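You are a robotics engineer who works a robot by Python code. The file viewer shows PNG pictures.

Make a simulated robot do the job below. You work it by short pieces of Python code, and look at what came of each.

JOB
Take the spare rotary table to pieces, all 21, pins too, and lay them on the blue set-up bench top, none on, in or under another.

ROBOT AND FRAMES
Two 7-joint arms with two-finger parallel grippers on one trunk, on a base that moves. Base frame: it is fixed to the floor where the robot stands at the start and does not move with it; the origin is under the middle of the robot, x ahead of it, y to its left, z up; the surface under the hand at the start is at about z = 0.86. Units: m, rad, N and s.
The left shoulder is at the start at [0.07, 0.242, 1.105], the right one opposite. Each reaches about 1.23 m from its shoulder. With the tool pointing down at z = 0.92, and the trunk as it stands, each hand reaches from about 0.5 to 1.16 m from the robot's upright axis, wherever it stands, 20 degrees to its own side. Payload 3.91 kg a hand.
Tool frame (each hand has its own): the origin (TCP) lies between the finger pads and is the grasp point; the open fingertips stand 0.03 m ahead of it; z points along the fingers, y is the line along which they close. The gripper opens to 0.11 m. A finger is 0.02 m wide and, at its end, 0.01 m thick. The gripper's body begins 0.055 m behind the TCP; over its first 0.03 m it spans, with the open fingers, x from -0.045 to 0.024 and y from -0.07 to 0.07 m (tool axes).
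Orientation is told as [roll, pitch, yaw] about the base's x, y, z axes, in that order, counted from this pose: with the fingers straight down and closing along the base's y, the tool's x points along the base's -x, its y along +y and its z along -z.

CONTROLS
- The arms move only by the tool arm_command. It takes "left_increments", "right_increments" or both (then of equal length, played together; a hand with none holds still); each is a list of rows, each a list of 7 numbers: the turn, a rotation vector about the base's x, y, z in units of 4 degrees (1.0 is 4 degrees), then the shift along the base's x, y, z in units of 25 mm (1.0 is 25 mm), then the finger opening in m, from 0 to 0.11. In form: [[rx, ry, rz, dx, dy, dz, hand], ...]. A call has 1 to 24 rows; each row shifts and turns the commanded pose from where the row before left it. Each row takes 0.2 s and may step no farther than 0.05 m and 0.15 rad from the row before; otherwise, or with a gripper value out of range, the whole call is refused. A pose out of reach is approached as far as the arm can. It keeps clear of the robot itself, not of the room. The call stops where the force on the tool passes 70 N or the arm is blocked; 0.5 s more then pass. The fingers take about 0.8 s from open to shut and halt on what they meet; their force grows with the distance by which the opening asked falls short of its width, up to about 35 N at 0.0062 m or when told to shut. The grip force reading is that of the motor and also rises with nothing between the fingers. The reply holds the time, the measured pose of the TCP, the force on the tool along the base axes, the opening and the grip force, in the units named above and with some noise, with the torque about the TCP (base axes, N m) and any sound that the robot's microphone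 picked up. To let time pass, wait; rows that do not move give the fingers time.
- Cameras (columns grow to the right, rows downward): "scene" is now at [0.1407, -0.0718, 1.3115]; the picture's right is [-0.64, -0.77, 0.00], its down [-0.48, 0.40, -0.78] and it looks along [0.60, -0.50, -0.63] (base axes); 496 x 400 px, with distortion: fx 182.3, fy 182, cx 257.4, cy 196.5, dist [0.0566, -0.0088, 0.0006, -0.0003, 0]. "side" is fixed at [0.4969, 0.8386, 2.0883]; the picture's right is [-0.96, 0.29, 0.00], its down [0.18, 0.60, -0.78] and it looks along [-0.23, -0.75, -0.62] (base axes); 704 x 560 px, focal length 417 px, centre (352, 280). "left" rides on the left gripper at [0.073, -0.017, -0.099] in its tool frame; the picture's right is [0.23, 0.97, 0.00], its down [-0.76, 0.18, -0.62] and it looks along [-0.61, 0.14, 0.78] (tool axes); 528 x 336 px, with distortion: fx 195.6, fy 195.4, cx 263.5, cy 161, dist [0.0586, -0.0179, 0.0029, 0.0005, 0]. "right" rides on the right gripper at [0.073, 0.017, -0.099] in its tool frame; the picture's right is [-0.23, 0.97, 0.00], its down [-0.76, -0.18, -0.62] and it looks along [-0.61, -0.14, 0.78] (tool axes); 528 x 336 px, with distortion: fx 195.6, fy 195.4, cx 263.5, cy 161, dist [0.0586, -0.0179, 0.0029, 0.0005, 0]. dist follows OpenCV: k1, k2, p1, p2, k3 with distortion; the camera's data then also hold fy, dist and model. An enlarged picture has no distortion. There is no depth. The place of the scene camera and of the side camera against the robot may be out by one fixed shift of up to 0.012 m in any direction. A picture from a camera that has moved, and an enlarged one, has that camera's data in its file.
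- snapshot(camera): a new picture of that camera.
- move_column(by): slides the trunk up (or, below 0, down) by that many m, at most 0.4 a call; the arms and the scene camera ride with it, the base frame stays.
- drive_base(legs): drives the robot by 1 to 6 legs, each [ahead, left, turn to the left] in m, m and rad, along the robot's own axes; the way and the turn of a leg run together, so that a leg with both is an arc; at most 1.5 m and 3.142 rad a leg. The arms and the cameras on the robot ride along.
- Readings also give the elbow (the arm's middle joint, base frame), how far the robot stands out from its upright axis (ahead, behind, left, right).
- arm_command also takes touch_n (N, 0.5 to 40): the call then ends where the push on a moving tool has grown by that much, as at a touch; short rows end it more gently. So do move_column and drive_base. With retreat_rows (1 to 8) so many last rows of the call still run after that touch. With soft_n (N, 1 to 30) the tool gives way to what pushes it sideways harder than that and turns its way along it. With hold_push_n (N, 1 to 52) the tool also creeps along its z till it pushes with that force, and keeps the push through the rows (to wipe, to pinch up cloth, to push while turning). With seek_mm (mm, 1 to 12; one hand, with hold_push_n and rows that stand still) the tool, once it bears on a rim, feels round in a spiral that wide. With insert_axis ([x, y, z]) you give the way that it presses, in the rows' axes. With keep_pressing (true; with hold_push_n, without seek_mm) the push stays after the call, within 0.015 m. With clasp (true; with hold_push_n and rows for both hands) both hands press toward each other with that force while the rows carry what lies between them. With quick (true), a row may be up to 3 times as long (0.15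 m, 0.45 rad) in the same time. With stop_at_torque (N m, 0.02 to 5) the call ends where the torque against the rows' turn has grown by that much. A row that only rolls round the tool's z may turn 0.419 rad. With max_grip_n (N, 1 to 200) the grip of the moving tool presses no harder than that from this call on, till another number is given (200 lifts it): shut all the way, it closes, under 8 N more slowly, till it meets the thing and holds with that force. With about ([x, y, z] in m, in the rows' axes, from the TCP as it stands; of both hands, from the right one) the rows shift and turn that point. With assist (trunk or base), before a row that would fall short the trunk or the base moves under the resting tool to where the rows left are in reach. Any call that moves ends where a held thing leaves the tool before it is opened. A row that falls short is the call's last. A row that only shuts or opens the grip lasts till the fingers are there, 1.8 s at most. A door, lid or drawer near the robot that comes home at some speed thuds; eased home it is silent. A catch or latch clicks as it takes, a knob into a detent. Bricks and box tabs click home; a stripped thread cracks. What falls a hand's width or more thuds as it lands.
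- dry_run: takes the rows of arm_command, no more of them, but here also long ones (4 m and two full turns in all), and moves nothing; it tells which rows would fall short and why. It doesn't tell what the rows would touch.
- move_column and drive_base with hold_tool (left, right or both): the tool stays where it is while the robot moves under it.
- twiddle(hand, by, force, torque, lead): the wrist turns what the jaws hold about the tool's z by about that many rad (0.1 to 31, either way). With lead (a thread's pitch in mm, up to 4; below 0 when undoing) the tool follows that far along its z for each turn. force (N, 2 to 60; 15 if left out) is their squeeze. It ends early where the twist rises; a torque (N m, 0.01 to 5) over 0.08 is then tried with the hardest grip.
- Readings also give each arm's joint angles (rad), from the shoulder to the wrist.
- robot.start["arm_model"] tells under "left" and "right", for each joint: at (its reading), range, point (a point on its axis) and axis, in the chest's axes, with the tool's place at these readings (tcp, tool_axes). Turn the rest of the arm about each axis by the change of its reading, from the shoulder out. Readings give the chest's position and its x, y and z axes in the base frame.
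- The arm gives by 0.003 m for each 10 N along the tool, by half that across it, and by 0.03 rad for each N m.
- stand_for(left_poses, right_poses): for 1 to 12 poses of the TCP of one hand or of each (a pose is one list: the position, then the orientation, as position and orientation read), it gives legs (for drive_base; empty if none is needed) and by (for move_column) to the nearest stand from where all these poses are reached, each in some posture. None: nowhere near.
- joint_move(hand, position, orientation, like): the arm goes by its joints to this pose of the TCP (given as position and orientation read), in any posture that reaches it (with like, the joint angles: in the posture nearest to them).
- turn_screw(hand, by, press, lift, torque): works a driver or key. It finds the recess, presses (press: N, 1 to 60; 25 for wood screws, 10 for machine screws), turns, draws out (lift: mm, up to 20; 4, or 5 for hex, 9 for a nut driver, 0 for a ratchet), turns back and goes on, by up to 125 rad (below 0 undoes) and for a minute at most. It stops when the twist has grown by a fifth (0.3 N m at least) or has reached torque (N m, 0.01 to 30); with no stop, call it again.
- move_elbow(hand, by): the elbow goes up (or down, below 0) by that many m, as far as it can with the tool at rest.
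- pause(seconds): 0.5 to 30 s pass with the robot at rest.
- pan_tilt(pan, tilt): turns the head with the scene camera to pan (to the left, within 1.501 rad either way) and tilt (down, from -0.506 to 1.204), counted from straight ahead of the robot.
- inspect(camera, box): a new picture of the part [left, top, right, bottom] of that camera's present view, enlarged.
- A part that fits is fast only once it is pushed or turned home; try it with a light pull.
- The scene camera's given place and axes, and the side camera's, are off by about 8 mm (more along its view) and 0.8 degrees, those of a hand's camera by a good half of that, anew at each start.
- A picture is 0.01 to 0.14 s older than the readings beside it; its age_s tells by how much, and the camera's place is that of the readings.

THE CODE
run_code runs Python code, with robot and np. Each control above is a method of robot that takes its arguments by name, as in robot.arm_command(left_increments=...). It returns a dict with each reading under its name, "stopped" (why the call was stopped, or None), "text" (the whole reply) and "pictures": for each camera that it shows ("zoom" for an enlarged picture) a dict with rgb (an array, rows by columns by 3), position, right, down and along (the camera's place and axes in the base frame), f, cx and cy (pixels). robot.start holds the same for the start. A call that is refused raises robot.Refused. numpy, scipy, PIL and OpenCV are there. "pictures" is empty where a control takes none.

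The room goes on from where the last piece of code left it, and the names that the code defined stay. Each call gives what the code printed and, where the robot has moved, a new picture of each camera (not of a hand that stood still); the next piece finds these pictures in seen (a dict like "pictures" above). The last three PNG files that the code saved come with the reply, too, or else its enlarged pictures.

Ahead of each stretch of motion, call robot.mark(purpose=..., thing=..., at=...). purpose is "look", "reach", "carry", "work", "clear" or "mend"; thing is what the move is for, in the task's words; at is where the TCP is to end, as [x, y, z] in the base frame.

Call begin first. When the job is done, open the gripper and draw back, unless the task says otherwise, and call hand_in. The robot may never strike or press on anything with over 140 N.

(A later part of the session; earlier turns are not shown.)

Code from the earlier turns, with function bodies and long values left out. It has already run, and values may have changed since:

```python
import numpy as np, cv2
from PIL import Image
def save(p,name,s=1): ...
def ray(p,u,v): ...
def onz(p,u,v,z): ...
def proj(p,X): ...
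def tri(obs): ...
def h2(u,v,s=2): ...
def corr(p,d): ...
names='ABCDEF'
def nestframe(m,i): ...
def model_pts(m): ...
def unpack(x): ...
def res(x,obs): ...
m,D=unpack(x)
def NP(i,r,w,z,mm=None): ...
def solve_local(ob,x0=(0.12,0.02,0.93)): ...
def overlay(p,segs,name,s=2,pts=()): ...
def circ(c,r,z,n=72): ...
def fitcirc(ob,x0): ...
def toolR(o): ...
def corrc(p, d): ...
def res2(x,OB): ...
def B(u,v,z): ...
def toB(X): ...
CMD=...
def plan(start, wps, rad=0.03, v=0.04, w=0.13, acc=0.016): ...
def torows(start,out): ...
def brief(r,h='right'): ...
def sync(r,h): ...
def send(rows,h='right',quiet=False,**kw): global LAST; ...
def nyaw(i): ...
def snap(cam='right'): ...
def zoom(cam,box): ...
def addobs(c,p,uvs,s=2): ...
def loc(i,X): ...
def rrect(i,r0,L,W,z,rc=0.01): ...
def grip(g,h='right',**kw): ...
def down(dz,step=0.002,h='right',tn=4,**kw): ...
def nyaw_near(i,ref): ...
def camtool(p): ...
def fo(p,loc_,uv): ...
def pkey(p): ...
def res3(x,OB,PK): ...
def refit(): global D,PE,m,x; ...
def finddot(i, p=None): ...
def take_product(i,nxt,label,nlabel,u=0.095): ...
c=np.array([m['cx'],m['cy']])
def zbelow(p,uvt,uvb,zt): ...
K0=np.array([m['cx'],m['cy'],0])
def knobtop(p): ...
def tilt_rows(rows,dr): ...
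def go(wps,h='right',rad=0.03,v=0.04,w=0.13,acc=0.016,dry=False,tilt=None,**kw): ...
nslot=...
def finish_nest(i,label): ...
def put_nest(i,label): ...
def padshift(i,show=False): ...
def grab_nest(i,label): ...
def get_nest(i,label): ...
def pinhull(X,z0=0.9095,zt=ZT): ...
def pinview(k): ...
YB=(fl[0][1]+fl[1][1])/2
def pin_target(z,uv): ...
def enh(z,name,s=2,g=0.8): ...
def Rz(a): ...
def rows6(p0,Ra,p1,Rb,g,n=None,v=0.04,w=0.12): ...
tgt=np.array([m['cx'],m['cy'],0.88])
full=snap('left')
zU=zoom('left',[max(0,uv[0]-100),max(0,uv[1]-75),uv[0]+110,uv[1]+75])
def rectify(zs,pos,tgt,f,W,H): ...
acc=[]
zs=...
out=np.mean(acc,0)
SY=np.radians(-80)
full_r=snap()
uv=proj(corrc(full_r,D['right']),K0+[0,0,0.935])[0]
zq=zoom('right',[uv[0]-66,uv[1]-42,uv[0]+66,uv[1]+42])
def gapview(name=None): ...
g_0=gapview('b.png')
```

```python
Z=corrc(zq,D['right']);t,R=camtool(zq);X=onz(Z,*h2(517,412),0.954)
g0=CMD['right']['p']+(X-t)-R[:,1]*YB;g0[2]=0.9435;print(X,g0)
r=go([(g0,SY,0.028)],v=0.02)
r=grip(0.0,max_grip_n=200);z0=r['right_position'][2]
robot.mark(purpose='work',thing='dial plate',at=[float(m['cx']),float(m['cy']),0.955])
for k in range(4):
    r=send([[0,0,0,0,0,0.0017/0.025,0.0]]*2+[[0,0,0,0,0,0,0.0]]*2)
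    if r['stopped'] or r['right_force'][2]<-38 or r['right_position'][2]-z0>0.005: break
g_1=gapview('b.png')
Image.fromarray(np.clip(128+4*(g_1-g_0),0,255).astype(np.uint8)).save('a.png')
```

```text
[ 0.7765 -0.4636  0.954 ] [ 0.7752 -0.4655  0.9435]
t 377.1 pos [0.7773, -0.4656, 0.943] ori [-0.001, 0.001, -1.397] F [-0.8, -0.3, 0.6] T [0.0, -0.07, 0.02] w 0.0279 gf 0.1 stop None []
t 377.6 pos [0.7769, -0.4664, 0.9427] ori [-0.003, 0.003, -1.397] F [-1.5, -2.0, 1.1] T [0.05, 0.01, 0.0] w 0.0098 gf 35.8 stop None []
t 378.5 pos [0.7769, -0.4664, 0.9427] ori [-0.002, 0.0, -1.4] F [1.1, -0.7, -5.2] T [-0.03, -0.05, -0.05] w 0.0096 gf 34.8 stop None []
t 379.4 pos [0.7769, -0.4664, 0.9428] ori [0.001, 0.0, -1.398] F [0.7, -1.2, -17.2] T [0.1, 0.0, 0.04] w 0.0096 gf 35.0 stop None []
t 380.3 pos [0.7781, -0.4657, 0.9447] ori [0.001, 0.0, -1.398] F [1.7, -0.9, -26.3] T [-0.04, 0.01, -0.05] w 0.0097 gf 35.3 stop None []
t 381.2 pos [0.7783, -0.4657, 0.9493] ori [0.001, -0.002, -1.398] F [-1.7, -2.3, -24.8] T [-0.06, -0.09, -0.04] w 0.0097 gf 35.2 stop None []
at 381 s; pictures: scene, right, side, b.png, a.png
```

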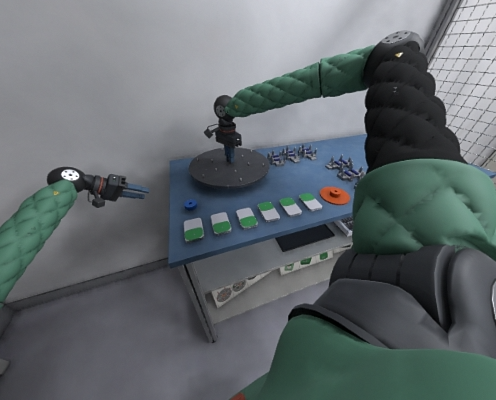

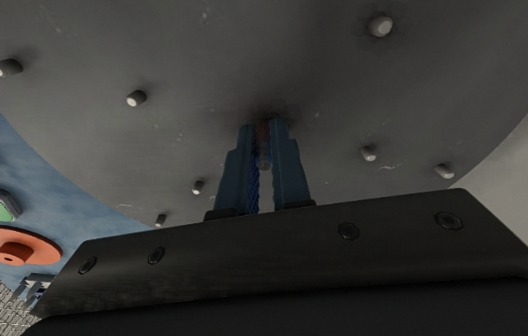

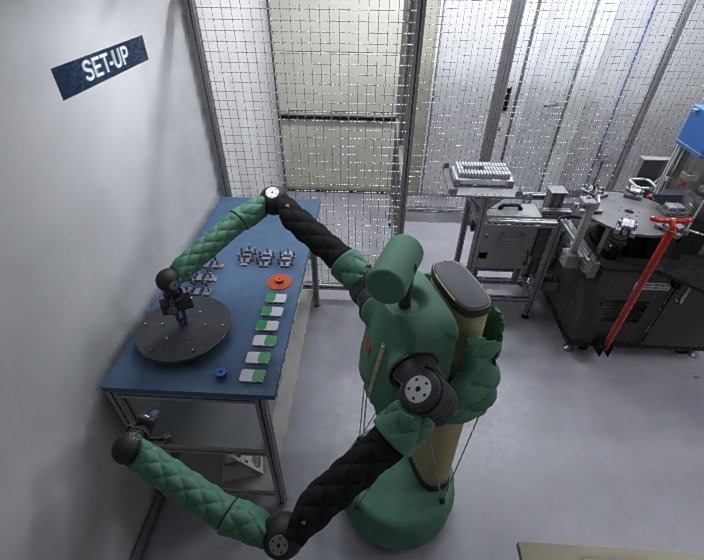

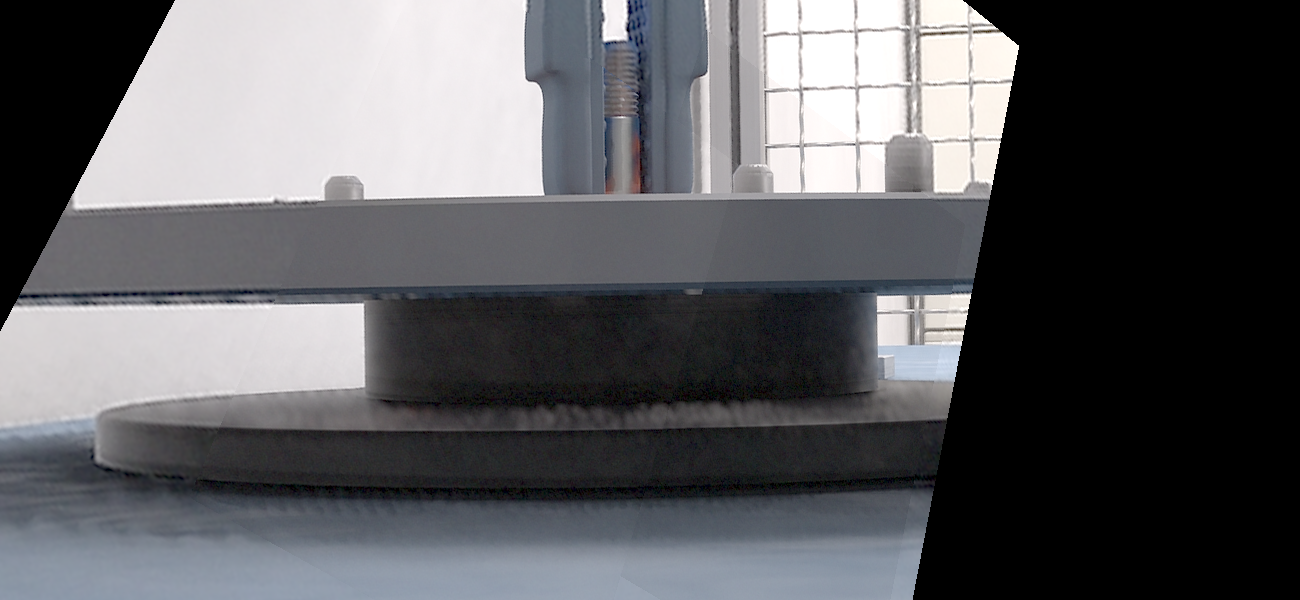

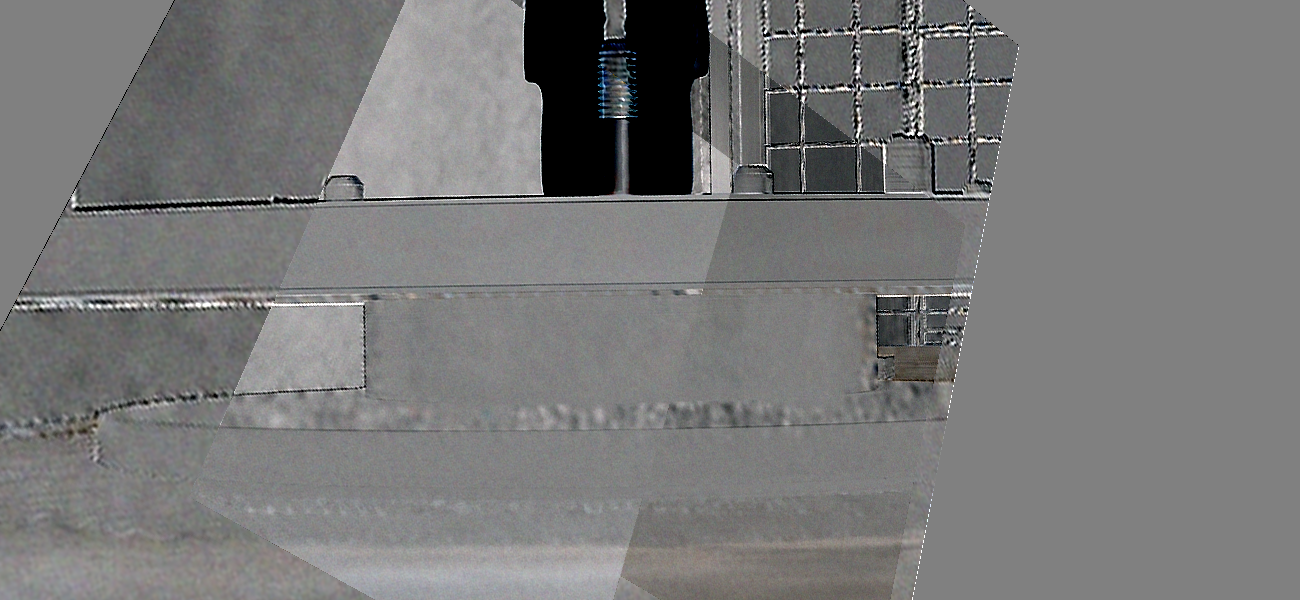

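```python
def multi(cam,box,n=4):
    zs=[zoom(cam,box) for k in range(n)];z=dict(zs[0]);z['rgb']=np.mean([np.asarray(q['rgb']).astype(float) for q in zs],0);return z
enh(multi('right',[356,10,406,42]),'a.png',2,0.55)
enh(multi('right',[112,82,162,114]),'b.png',2,0.55)
save(zoom('scene',[270,195,430,275]),'c.png',3)
```

```text
at 381 s; pictures: a.png, b.png, c.png
```

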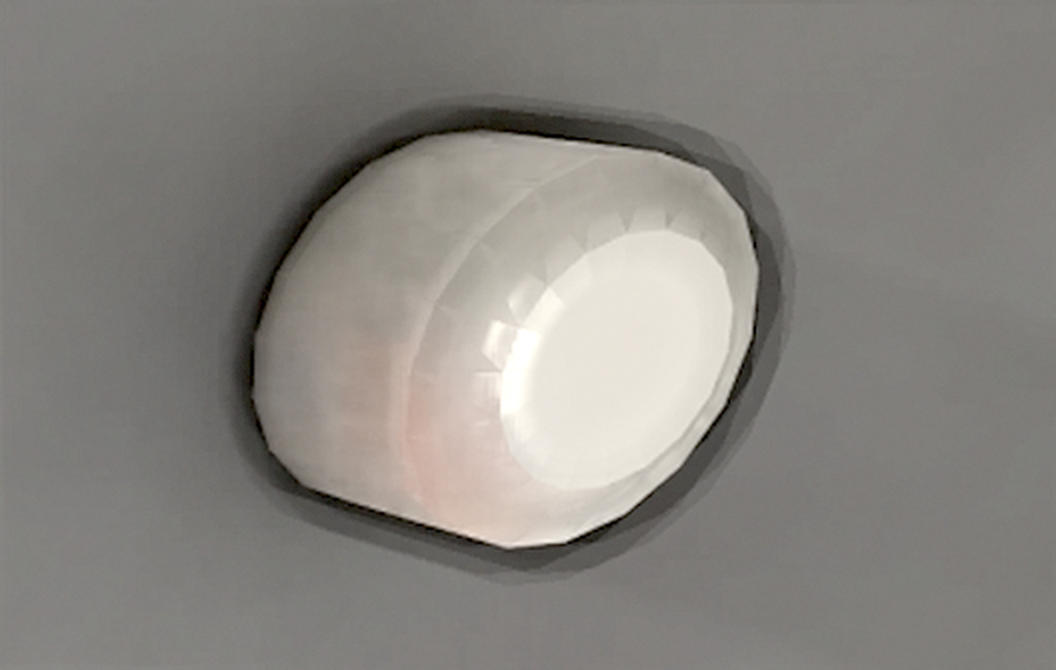

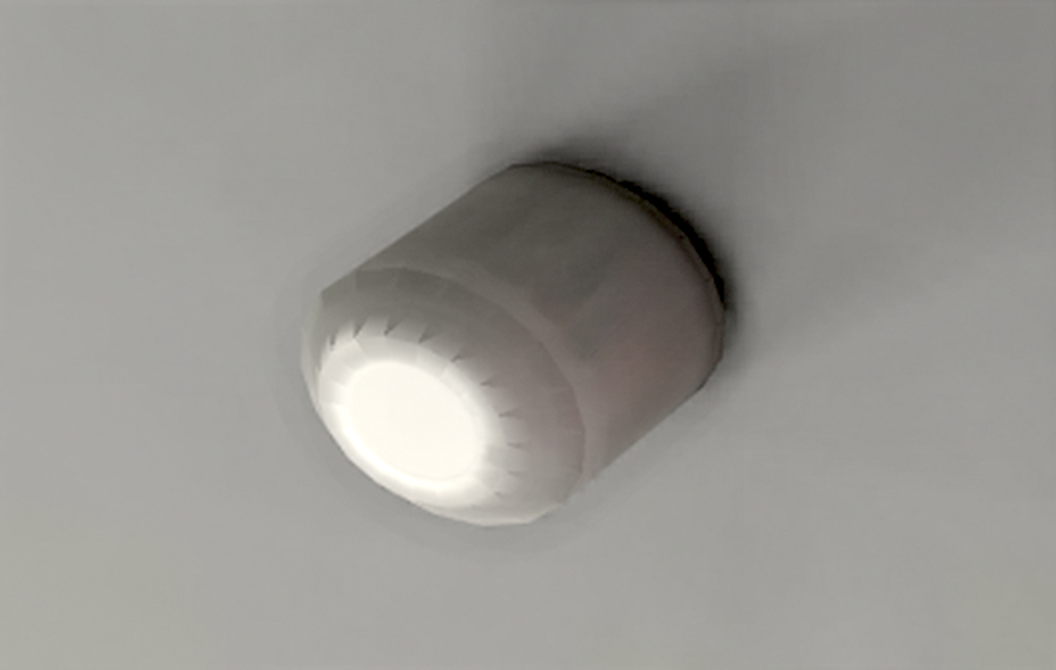

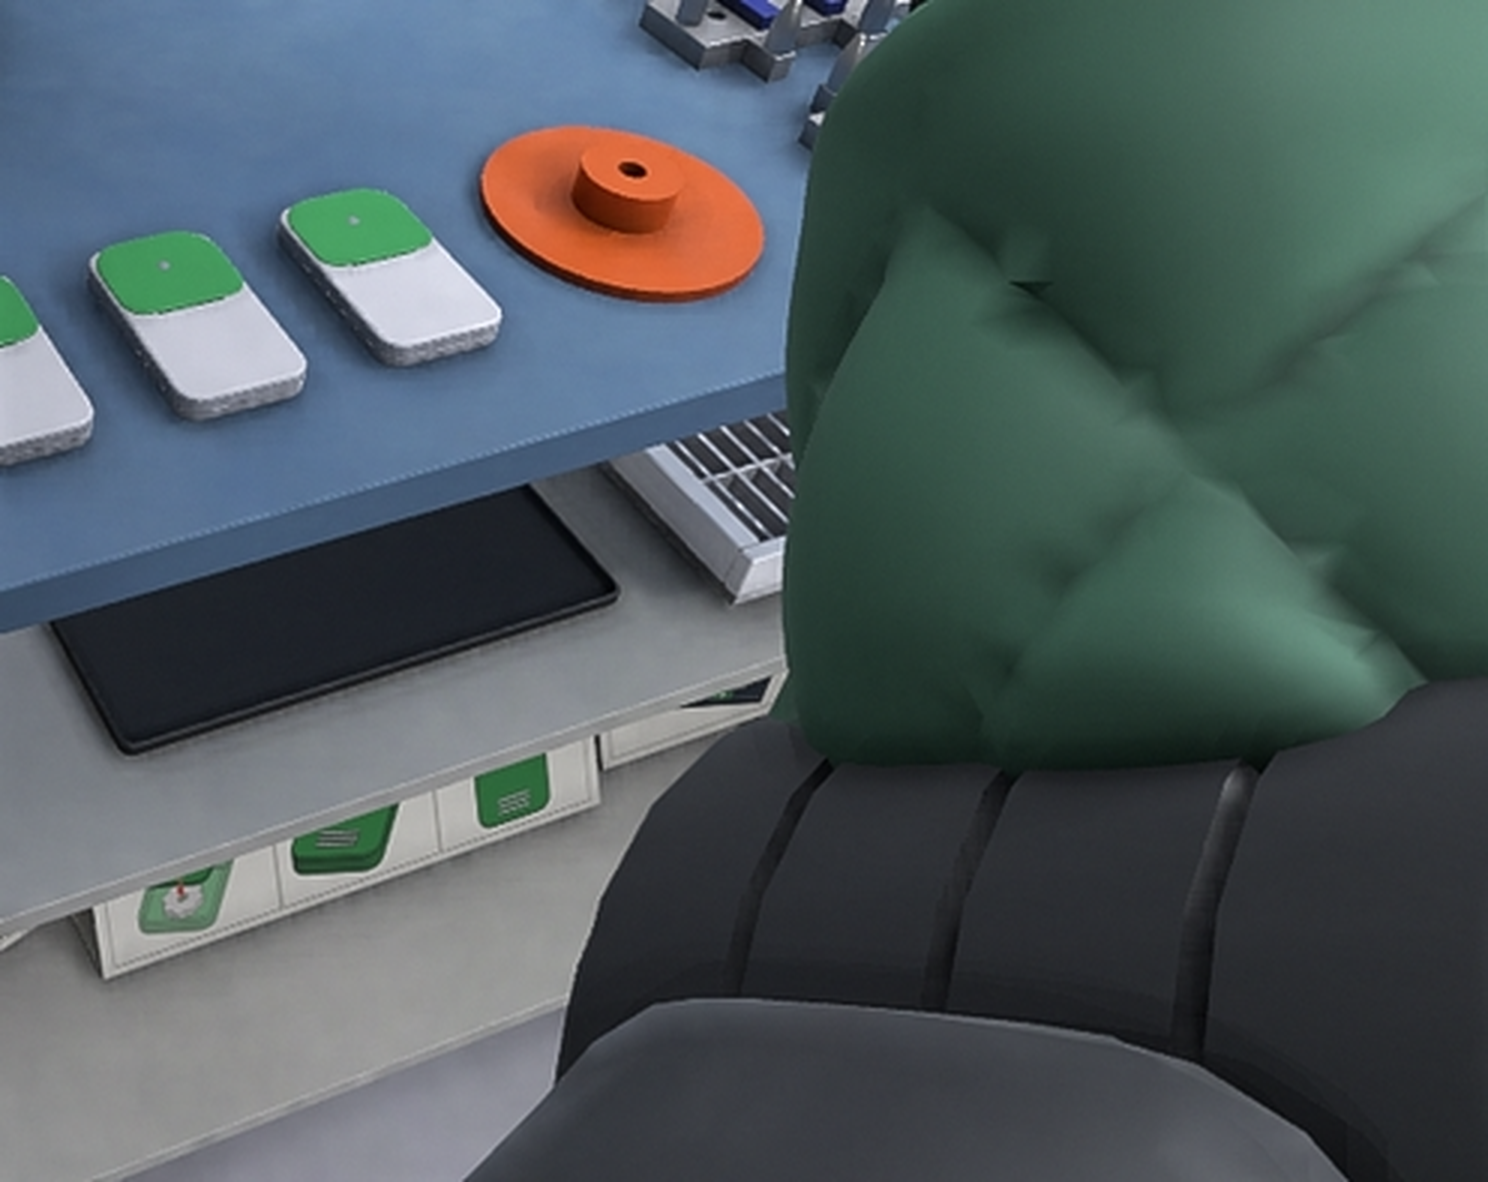

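```python
enh(multi('scene',[205,264,285,312]),'a.png',3,0.9)
enh(multi('side',[205,440,285,495]),'b.png',2,0.9)
enh(multi('left',[150,0,528,200],2),'c.png',2,0.7)
```

```text
at 381 s; pictures: a.png, b.png, c.png
```

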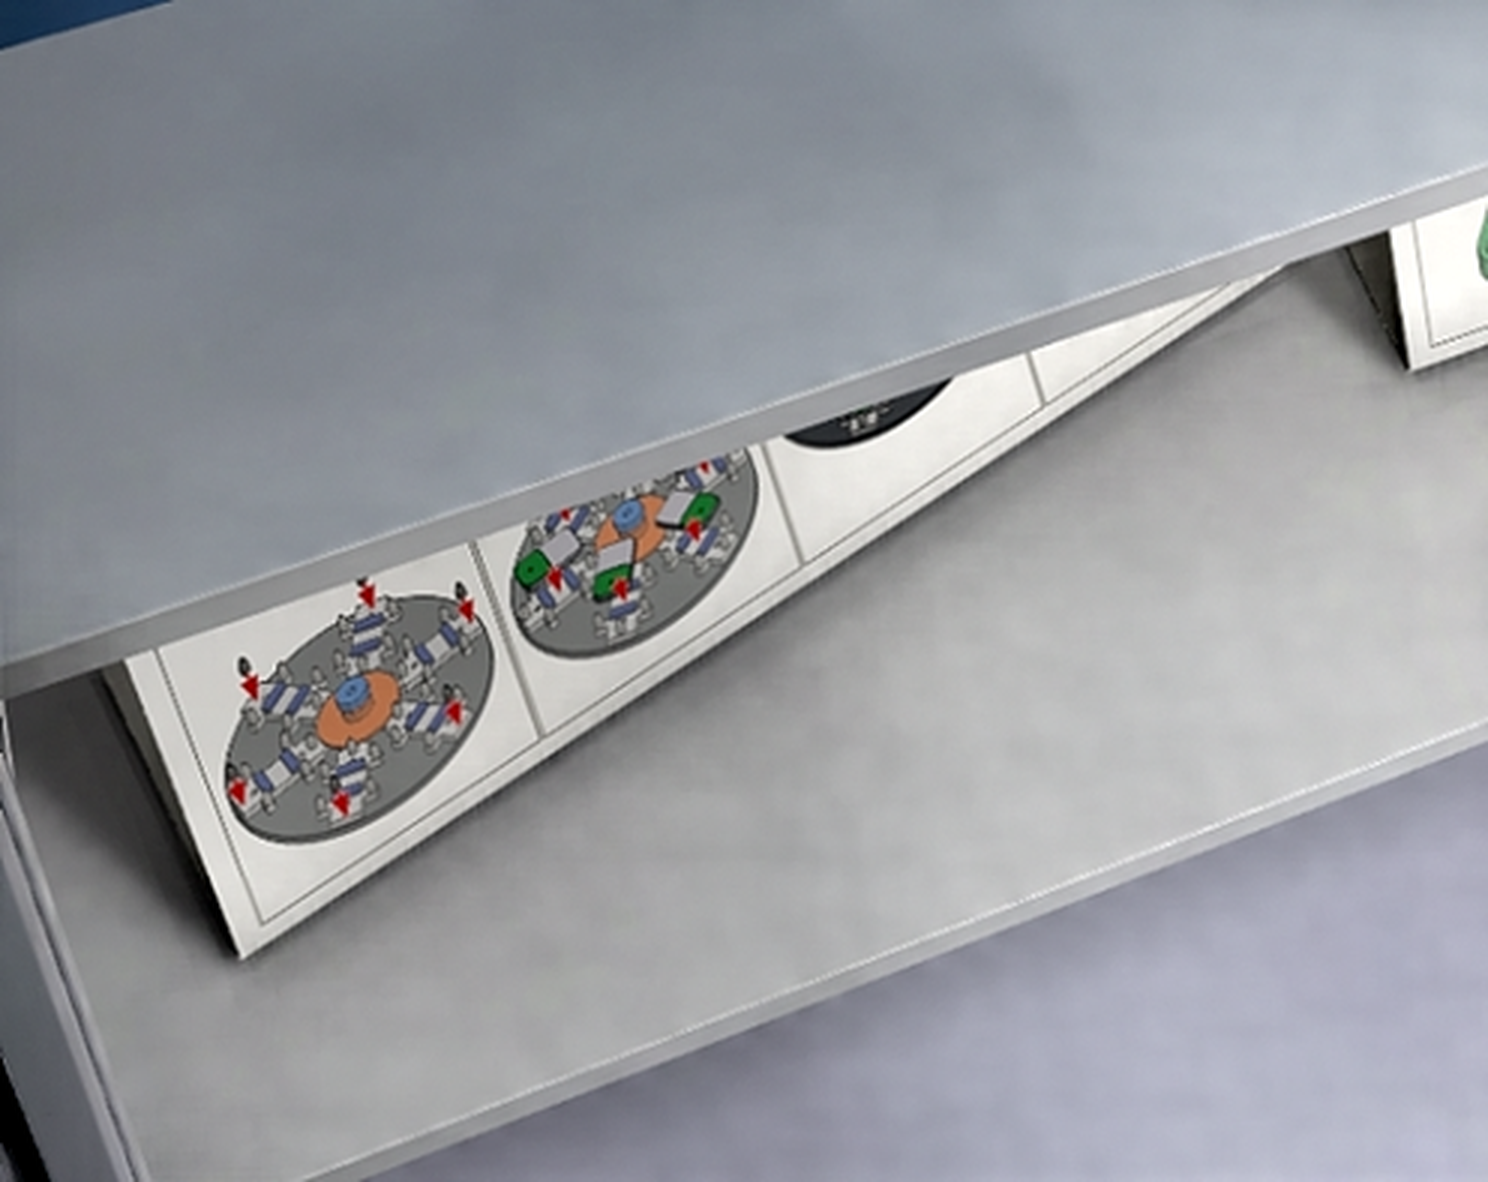

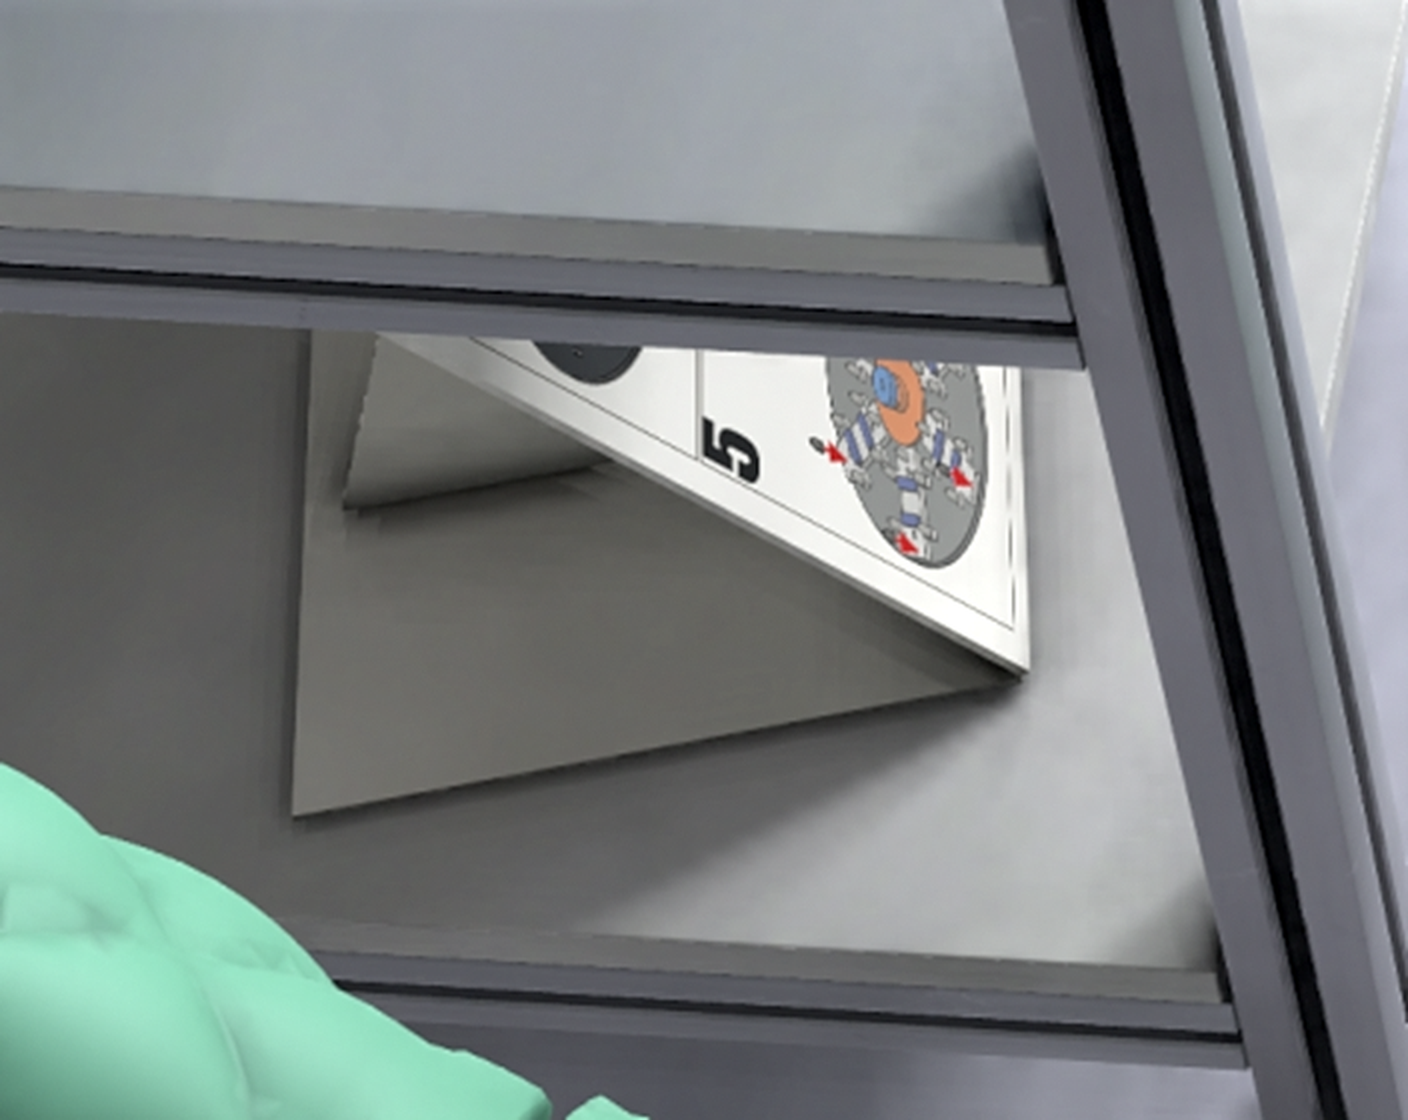

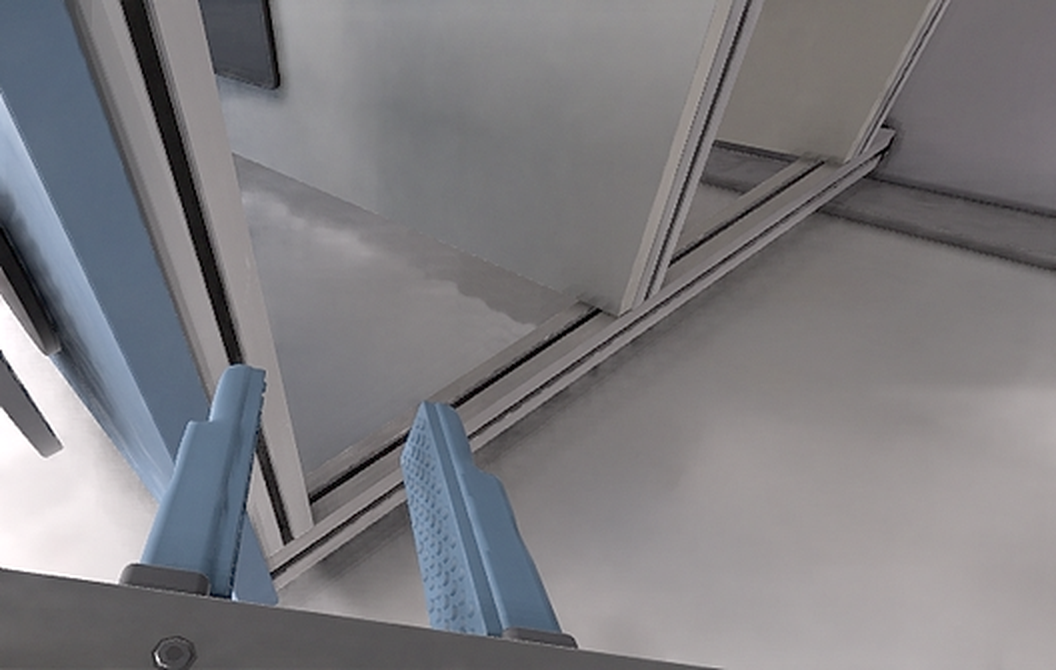

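```python
def nestpose(i):
    u,v,y=nslot[i];a=np.radians(y)+(0 if i in 'ABC' else np.pi)
    return B(u,v,0),np.array([np.cos(a),np.sin(a),0]),np.array([-np.sin(a),np.cos(a),0])
ZC=0.9015
def cones(i):
    c_,e,t=nestpose(i)
    return [c_+e*(r_-0.118)+t*w+[0,0,ZC] for r_,w in [(m['ro'],0),(m['ri'],0),(m['r1'],m['w']),(m['r1'],-m['w']),(m['r2'],m['w']),(m['r2'],-m['w'])]]
CONE={i:cones(i)[0] for i in names};print({i:toB(CONE[i]) for i in names})
zN=zoom('side',[178,232,305,302]);overlay(corrc(zN,D['side']),[],'b.png',2,[q for i in names for q in cones(i)])
robot.mark(purpose='clear',thing='dial plate',at=[float(m['cx']),float(m['cy']),1.01])
r=send([[0,0,0,0,0,-0.0033/0.025,0.0]]*2)
r=grip(0.026)
CY={'F':-50,'A':-50,'B':-55,'C':-90,'D':-90,'E':-90};CO=0.026
robot.mark(purpose='reach',thing='end pin of the first nest',at=[*map(float,CONE['F'][:2]),0.906])
p=CMD['right']['p'];yw=np.radians(CY['F'])
r=go([(np.r_[p[:2],1.015],SY,CO),(np.r_[CONE['F'][:2],1.0],yw,CO),(np.r_[CONE['F'][:2],0.948],yw,CO)],rad=[0.022,0.035])
def coneview(i,name='a.png'):
    full=snap();uv=proj(corrc(full,D['right']),[*CONE[i][:2],0.887])[0]
    z=zoom('right',[uv[0]-66,uv[1]-42,uv[0]+66,uv[1]+42]);Z=corrc(z,D['right'])
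    overlay(Z,[circ(CONE[i],0.006,0.873)],name,2,cones(i));return z
zp=coneview('F')
```

```text
{'A': array([0.5246, 0.6247]), 'B': array([0.5246, 0.7267]), 'C': array([0.3   , 0.8606]), 'D': array([0.2   , 0.7394]), 'E': array([0.1   , 0.7394]), 'F': array([0.3994, 0.5193])}
t 381.9 pos [0.7783, -0.4656, 0.9495] ori [0.001, -0.002, -1.398] F [-2.7, -5.2, -9.8] T [-0.19, 0.02, -0.03] w 0.0096 gf 35.2 stop None []
t 383.4 pos [0.7786, -0.4659, 0.9493] ori [0.001, 0.0, -1.398] F [-0.5, 0.0, 0.6] T [-0.01, 0.01, -0.03] w 0.0257 gf 0.0 stop None []
t 386.0 pos [0.6851, -0.6988, 0.9474] ori [-0.001, 0.003, -0.876] F [0.3, -0.9, -0.5] T [-0.01, 0.06, -0.02] w 0.0257 gf 0.1 stop None []
at 386 s; pictures: scene, right, side, b.png, a.png
```

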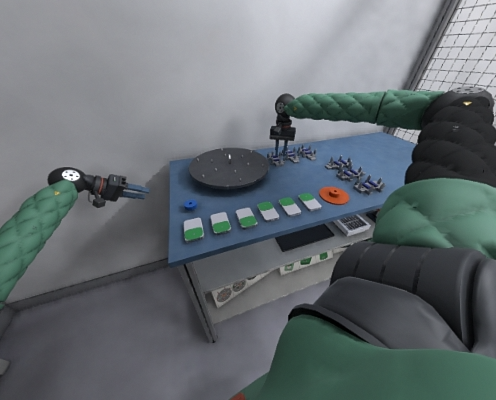

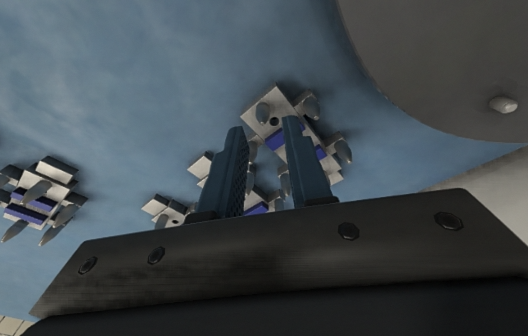

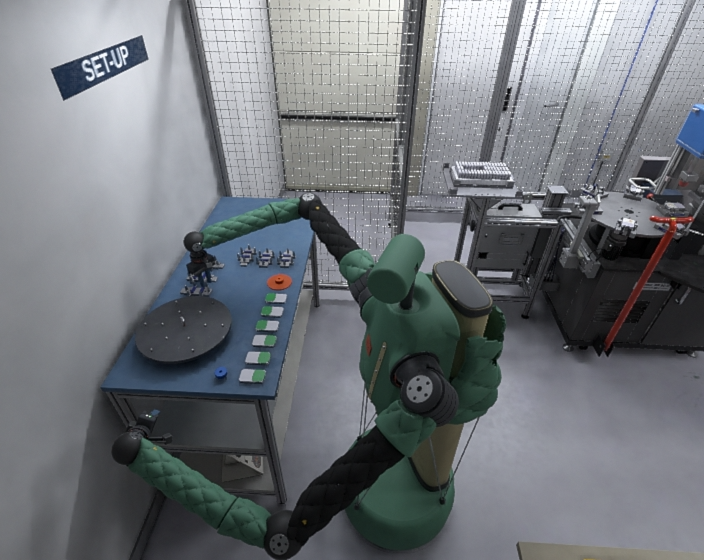

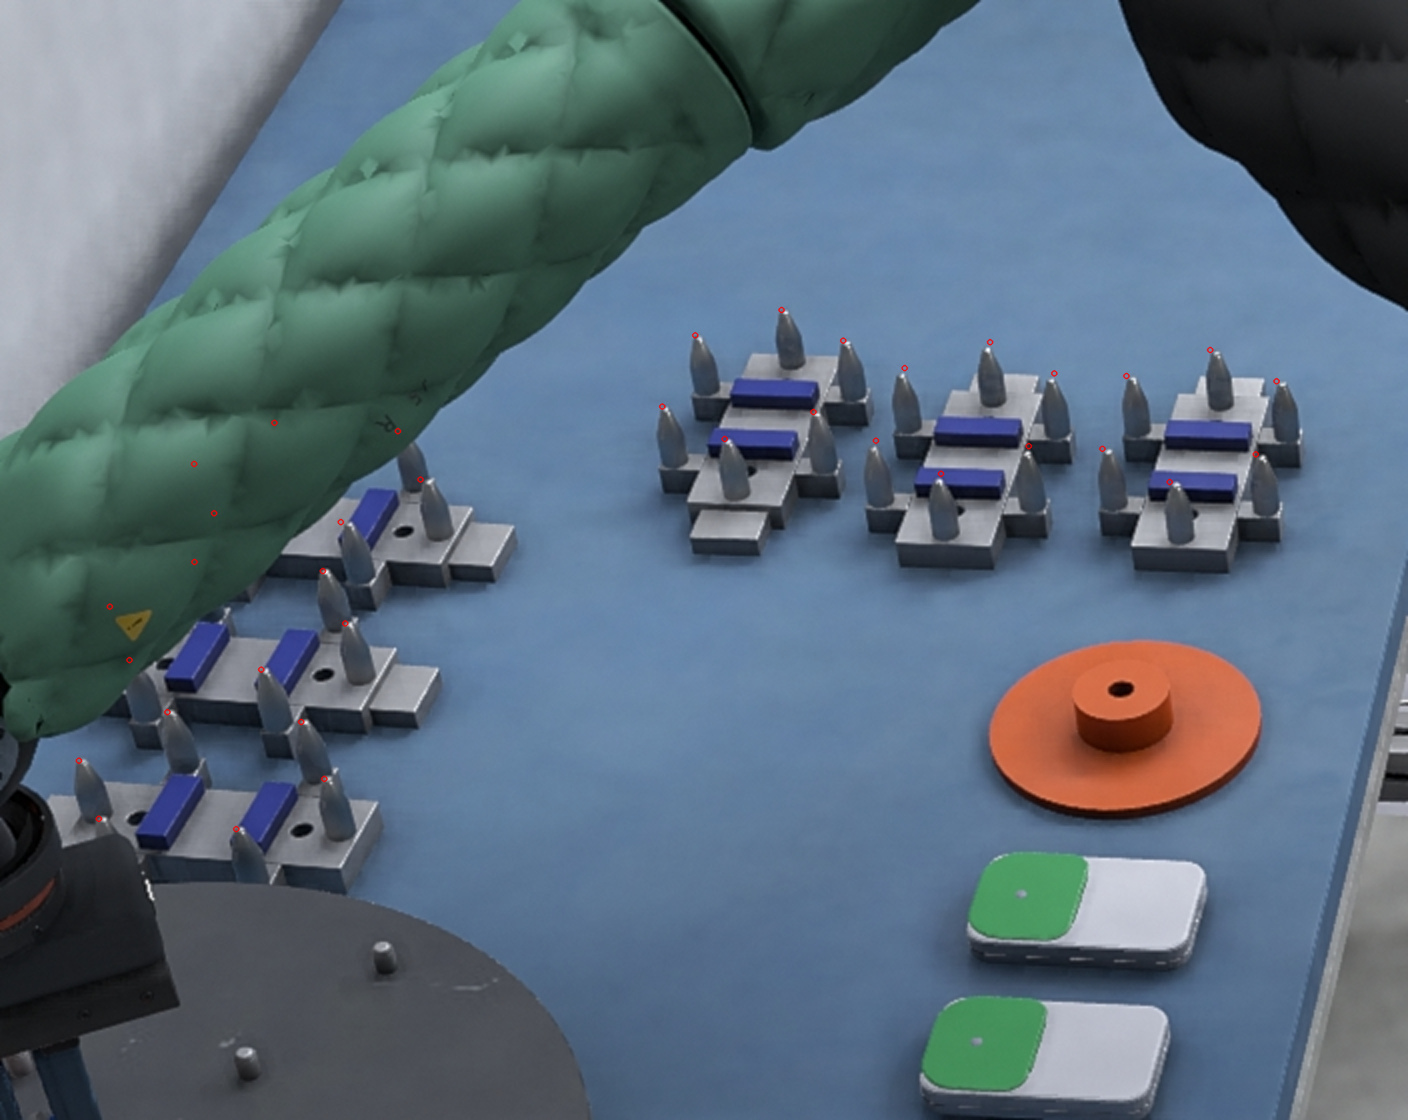

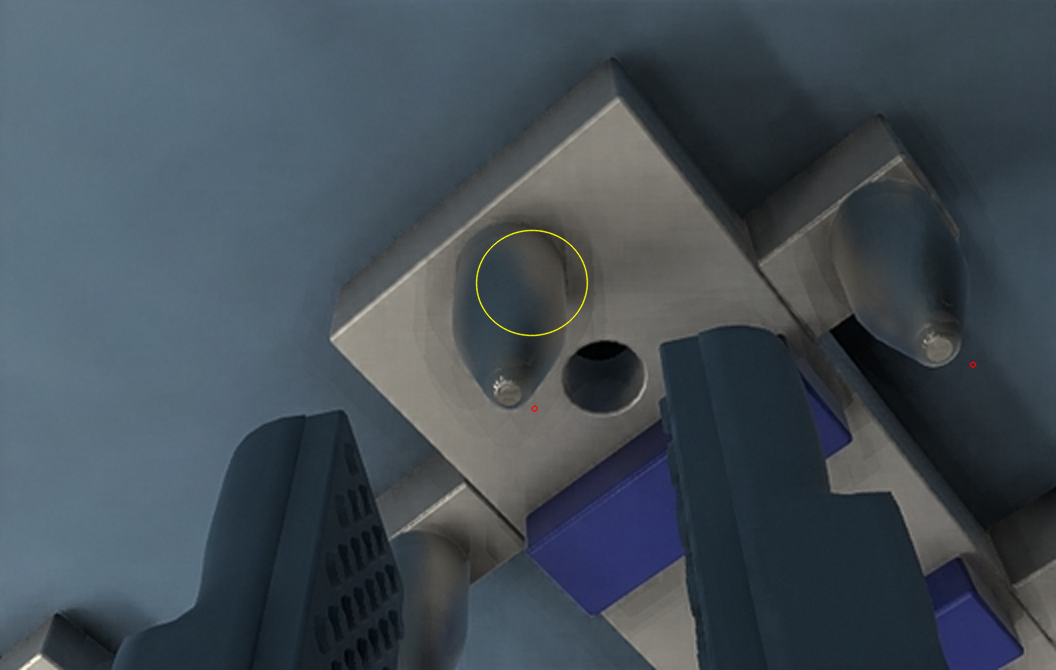

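```python
def cone_target(z,uv):
    Z=corrc(z,D['right']);t,R=camtool(z);X=onz(Z,*h2(*uv),ZC)
    g=CMD['right']['p']+(X-t)-R[:,1]*YB;g[2]=0.9055+0.5*(CMD['right']['p'][2]-t[2]);return g
def look_at(X,cam,half,name,s=2):
    f=snap(cam);uv=proj(corrc(f,D[cam]),X)[0];z=zoom(cam,[uv[0]-half,uv[1]-0.8*half,uv[0]+half,uv[1]+0.8*half]);save(z,name,s);return z
g0=cone_target(zp,(508,392));print(g0-CONE['F']);yw=CMD['right']['yaw']
r=go([(g0,yw,CO)],v=0.015)
r=grip(0.0,max_grip_n=200)
robot.mark(purpose='work',thing='end pin of the first nest',at=[*map(float,CONE['F'][:2]),0.925])
r=send([[0,0,0,0,0,0.002/0.025,0.0]]*3+[[0,0,0,0,0,0,0.0]]*2,touch_n=8)
save(zoom('right',[176,60,352,172]),'a.png',2);look_at([*CONE['F'][:2],0.885],'scene',20,'b.png')
print([l for l in r['text'].split('\n') if 'mean' in l])
```

```text
[-0.0021  0.0003  0.0054]
t 387.3 pos [0.683, -0.698, 0.9063] ori [-0.001, 0.003, -0.878] F [-0.8, -0.1, 0.0] T [0.01, -0.01, 0.01] w 0.0257 gf 0.0 stop None []
t 388.0 pos [0.6839, -0.6967, 0.9054] ori [0.001, 0.003, -0.878] F [0.2, 0.6, 0.4] T [0.02, -0.04, 0.02] w 0.0104 gf 35.1 stop None []
t 389.2 pos [0.6835, -0.6969, 0.9116] ori [-0.001, 0.005, -0.878] F [-0.3, -0.3, -1.7] T [0.03, 0.03, 0.0] w 0.0103 gf 35.4 stop None []
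['left_mean force: [-0.04, -0.15, -0.15]', 'right_mean force: [0.23, 0.2, -1.47]']
at 389 s; pictures: scene, right, side, a.png, b.png
```

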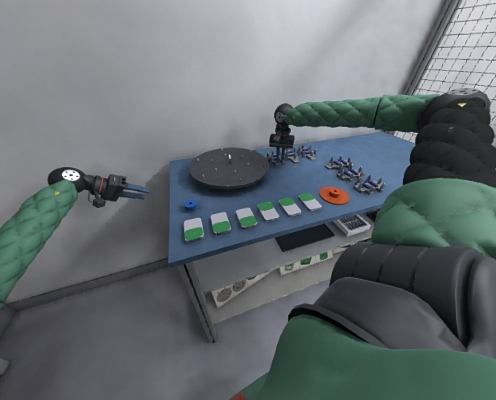

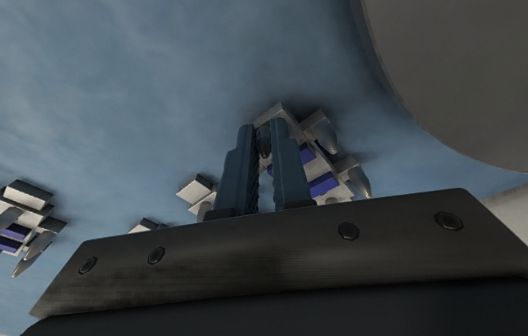

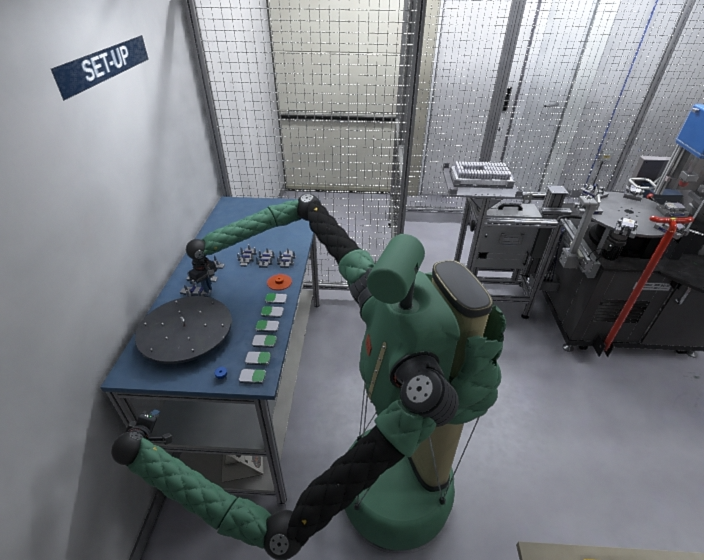

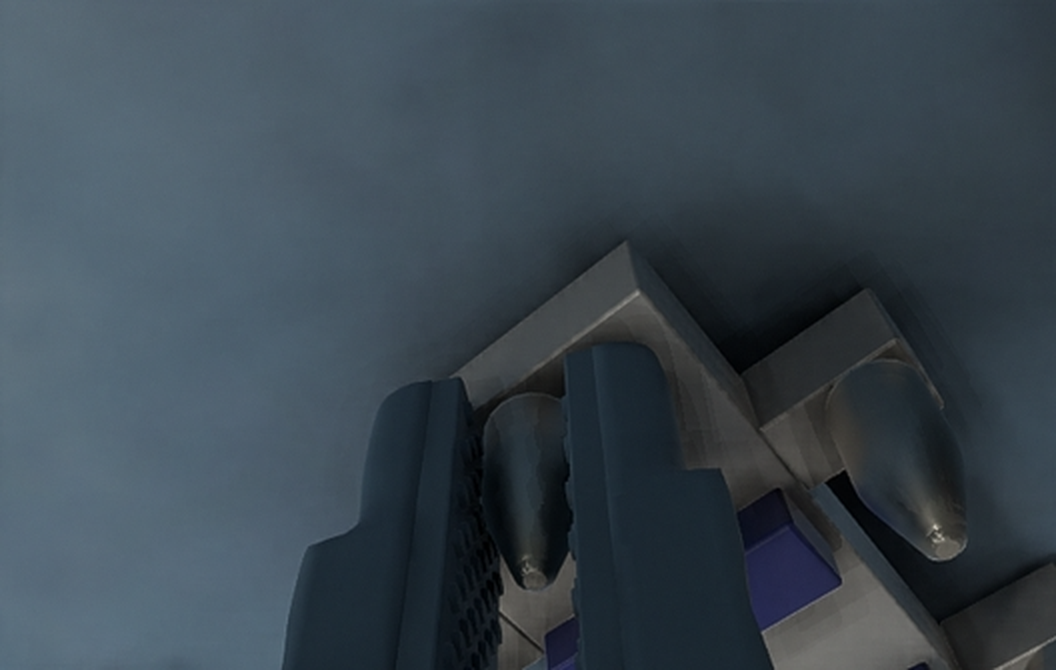

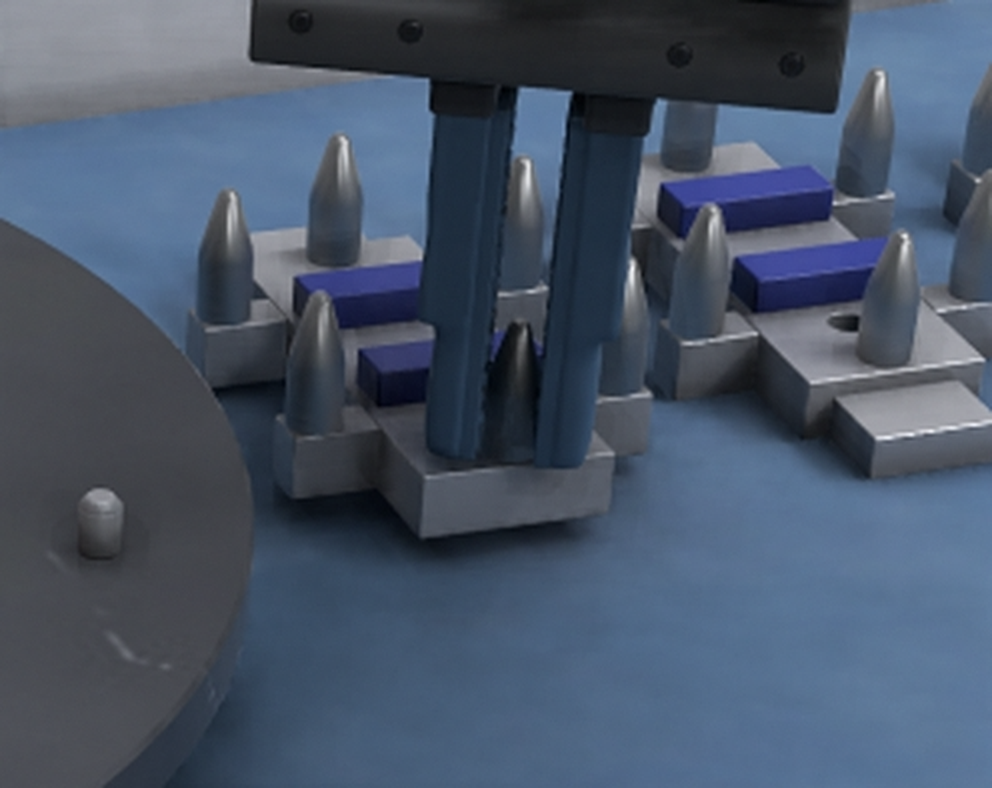

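```python
sd=snap('side');SDC=corrc(sd,D['side']);sc_=snap('scene');SC=corrc(sc_,D['scene'])
for n_,uv,z_ in [('bench leg FR',(316,306),0),('fence rail',(335,288),0),('fence post',(398,290),0),('tray leg',(525,316),0),('tray leg2',(462,290),0),('tray top FL',(450,195),0.9),('machine foot',(568,348),0),('red lever',(603,353),0),('base front',(341,490),0.15),('base near',(398,548),0.05),('base back',(455,490),0.15),('bench leg FL',(283,502),0),('wall floor',(150,527),0),('tan table',(518,543),0.75)]:
    print(n_,toB(onz(SDC,*uv,z_)))
print('robot',toB([0,0]))
print('bench back',[toB(onz(SDC,*uv,0.86)) for uv in [(104,384),(160,297),(222,198)]],'front',[toB(onz(SDC,*uv,0.86)) for uv in [(276,395),(319,199)]])
print('wall via scene',[toB(onz(SC,*uv,0.0)) for uv in [(20,309),(150,269)]])
save(zoom('side',[280,150,620,400]),'a.png',2)
save(zoom('side',[165,225,235,300]),'b.png',2)
look_at(CMD['right']['p']+[0,0,0.1],'scene',42,'c.png')
```

```text
bench leg FR [0.065  1.4055]
fence rail [-0.0579  1.6212]
fence post [-0.5477  1.6264]
tray leg [-1.4561  1.3884]
tray leg2 [-1.0449  1.6563]
tray top FL [-0.7903  1.4704]
machine foot [-1.6593  1.092 ]
red lever [-1.8751  1.0607]
base front [-0.2225  0.0142]
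base near [-0.4822 -0.1724]
base back [-0.7409  0.0426]
bench leg FL [0.057  0.0109]
wall floor [ 0.6439 -0.1312]
tan table [-0.7644 -0.3796]
robot [-0.4826  0.098 ]
bench back [array([0.6142, 0.0136]), array([0.6089, 0.4848]), array([0.609, 1.417])] front [array([-0.0037,  0.0021]), array([0.0103, 1.443 ])]
wall via scene [array([ 0.6384, -1.0434]), array([ 0.6475, -0.349 ])]
at 389 s; pictures: a.png, b.png, c.png
```

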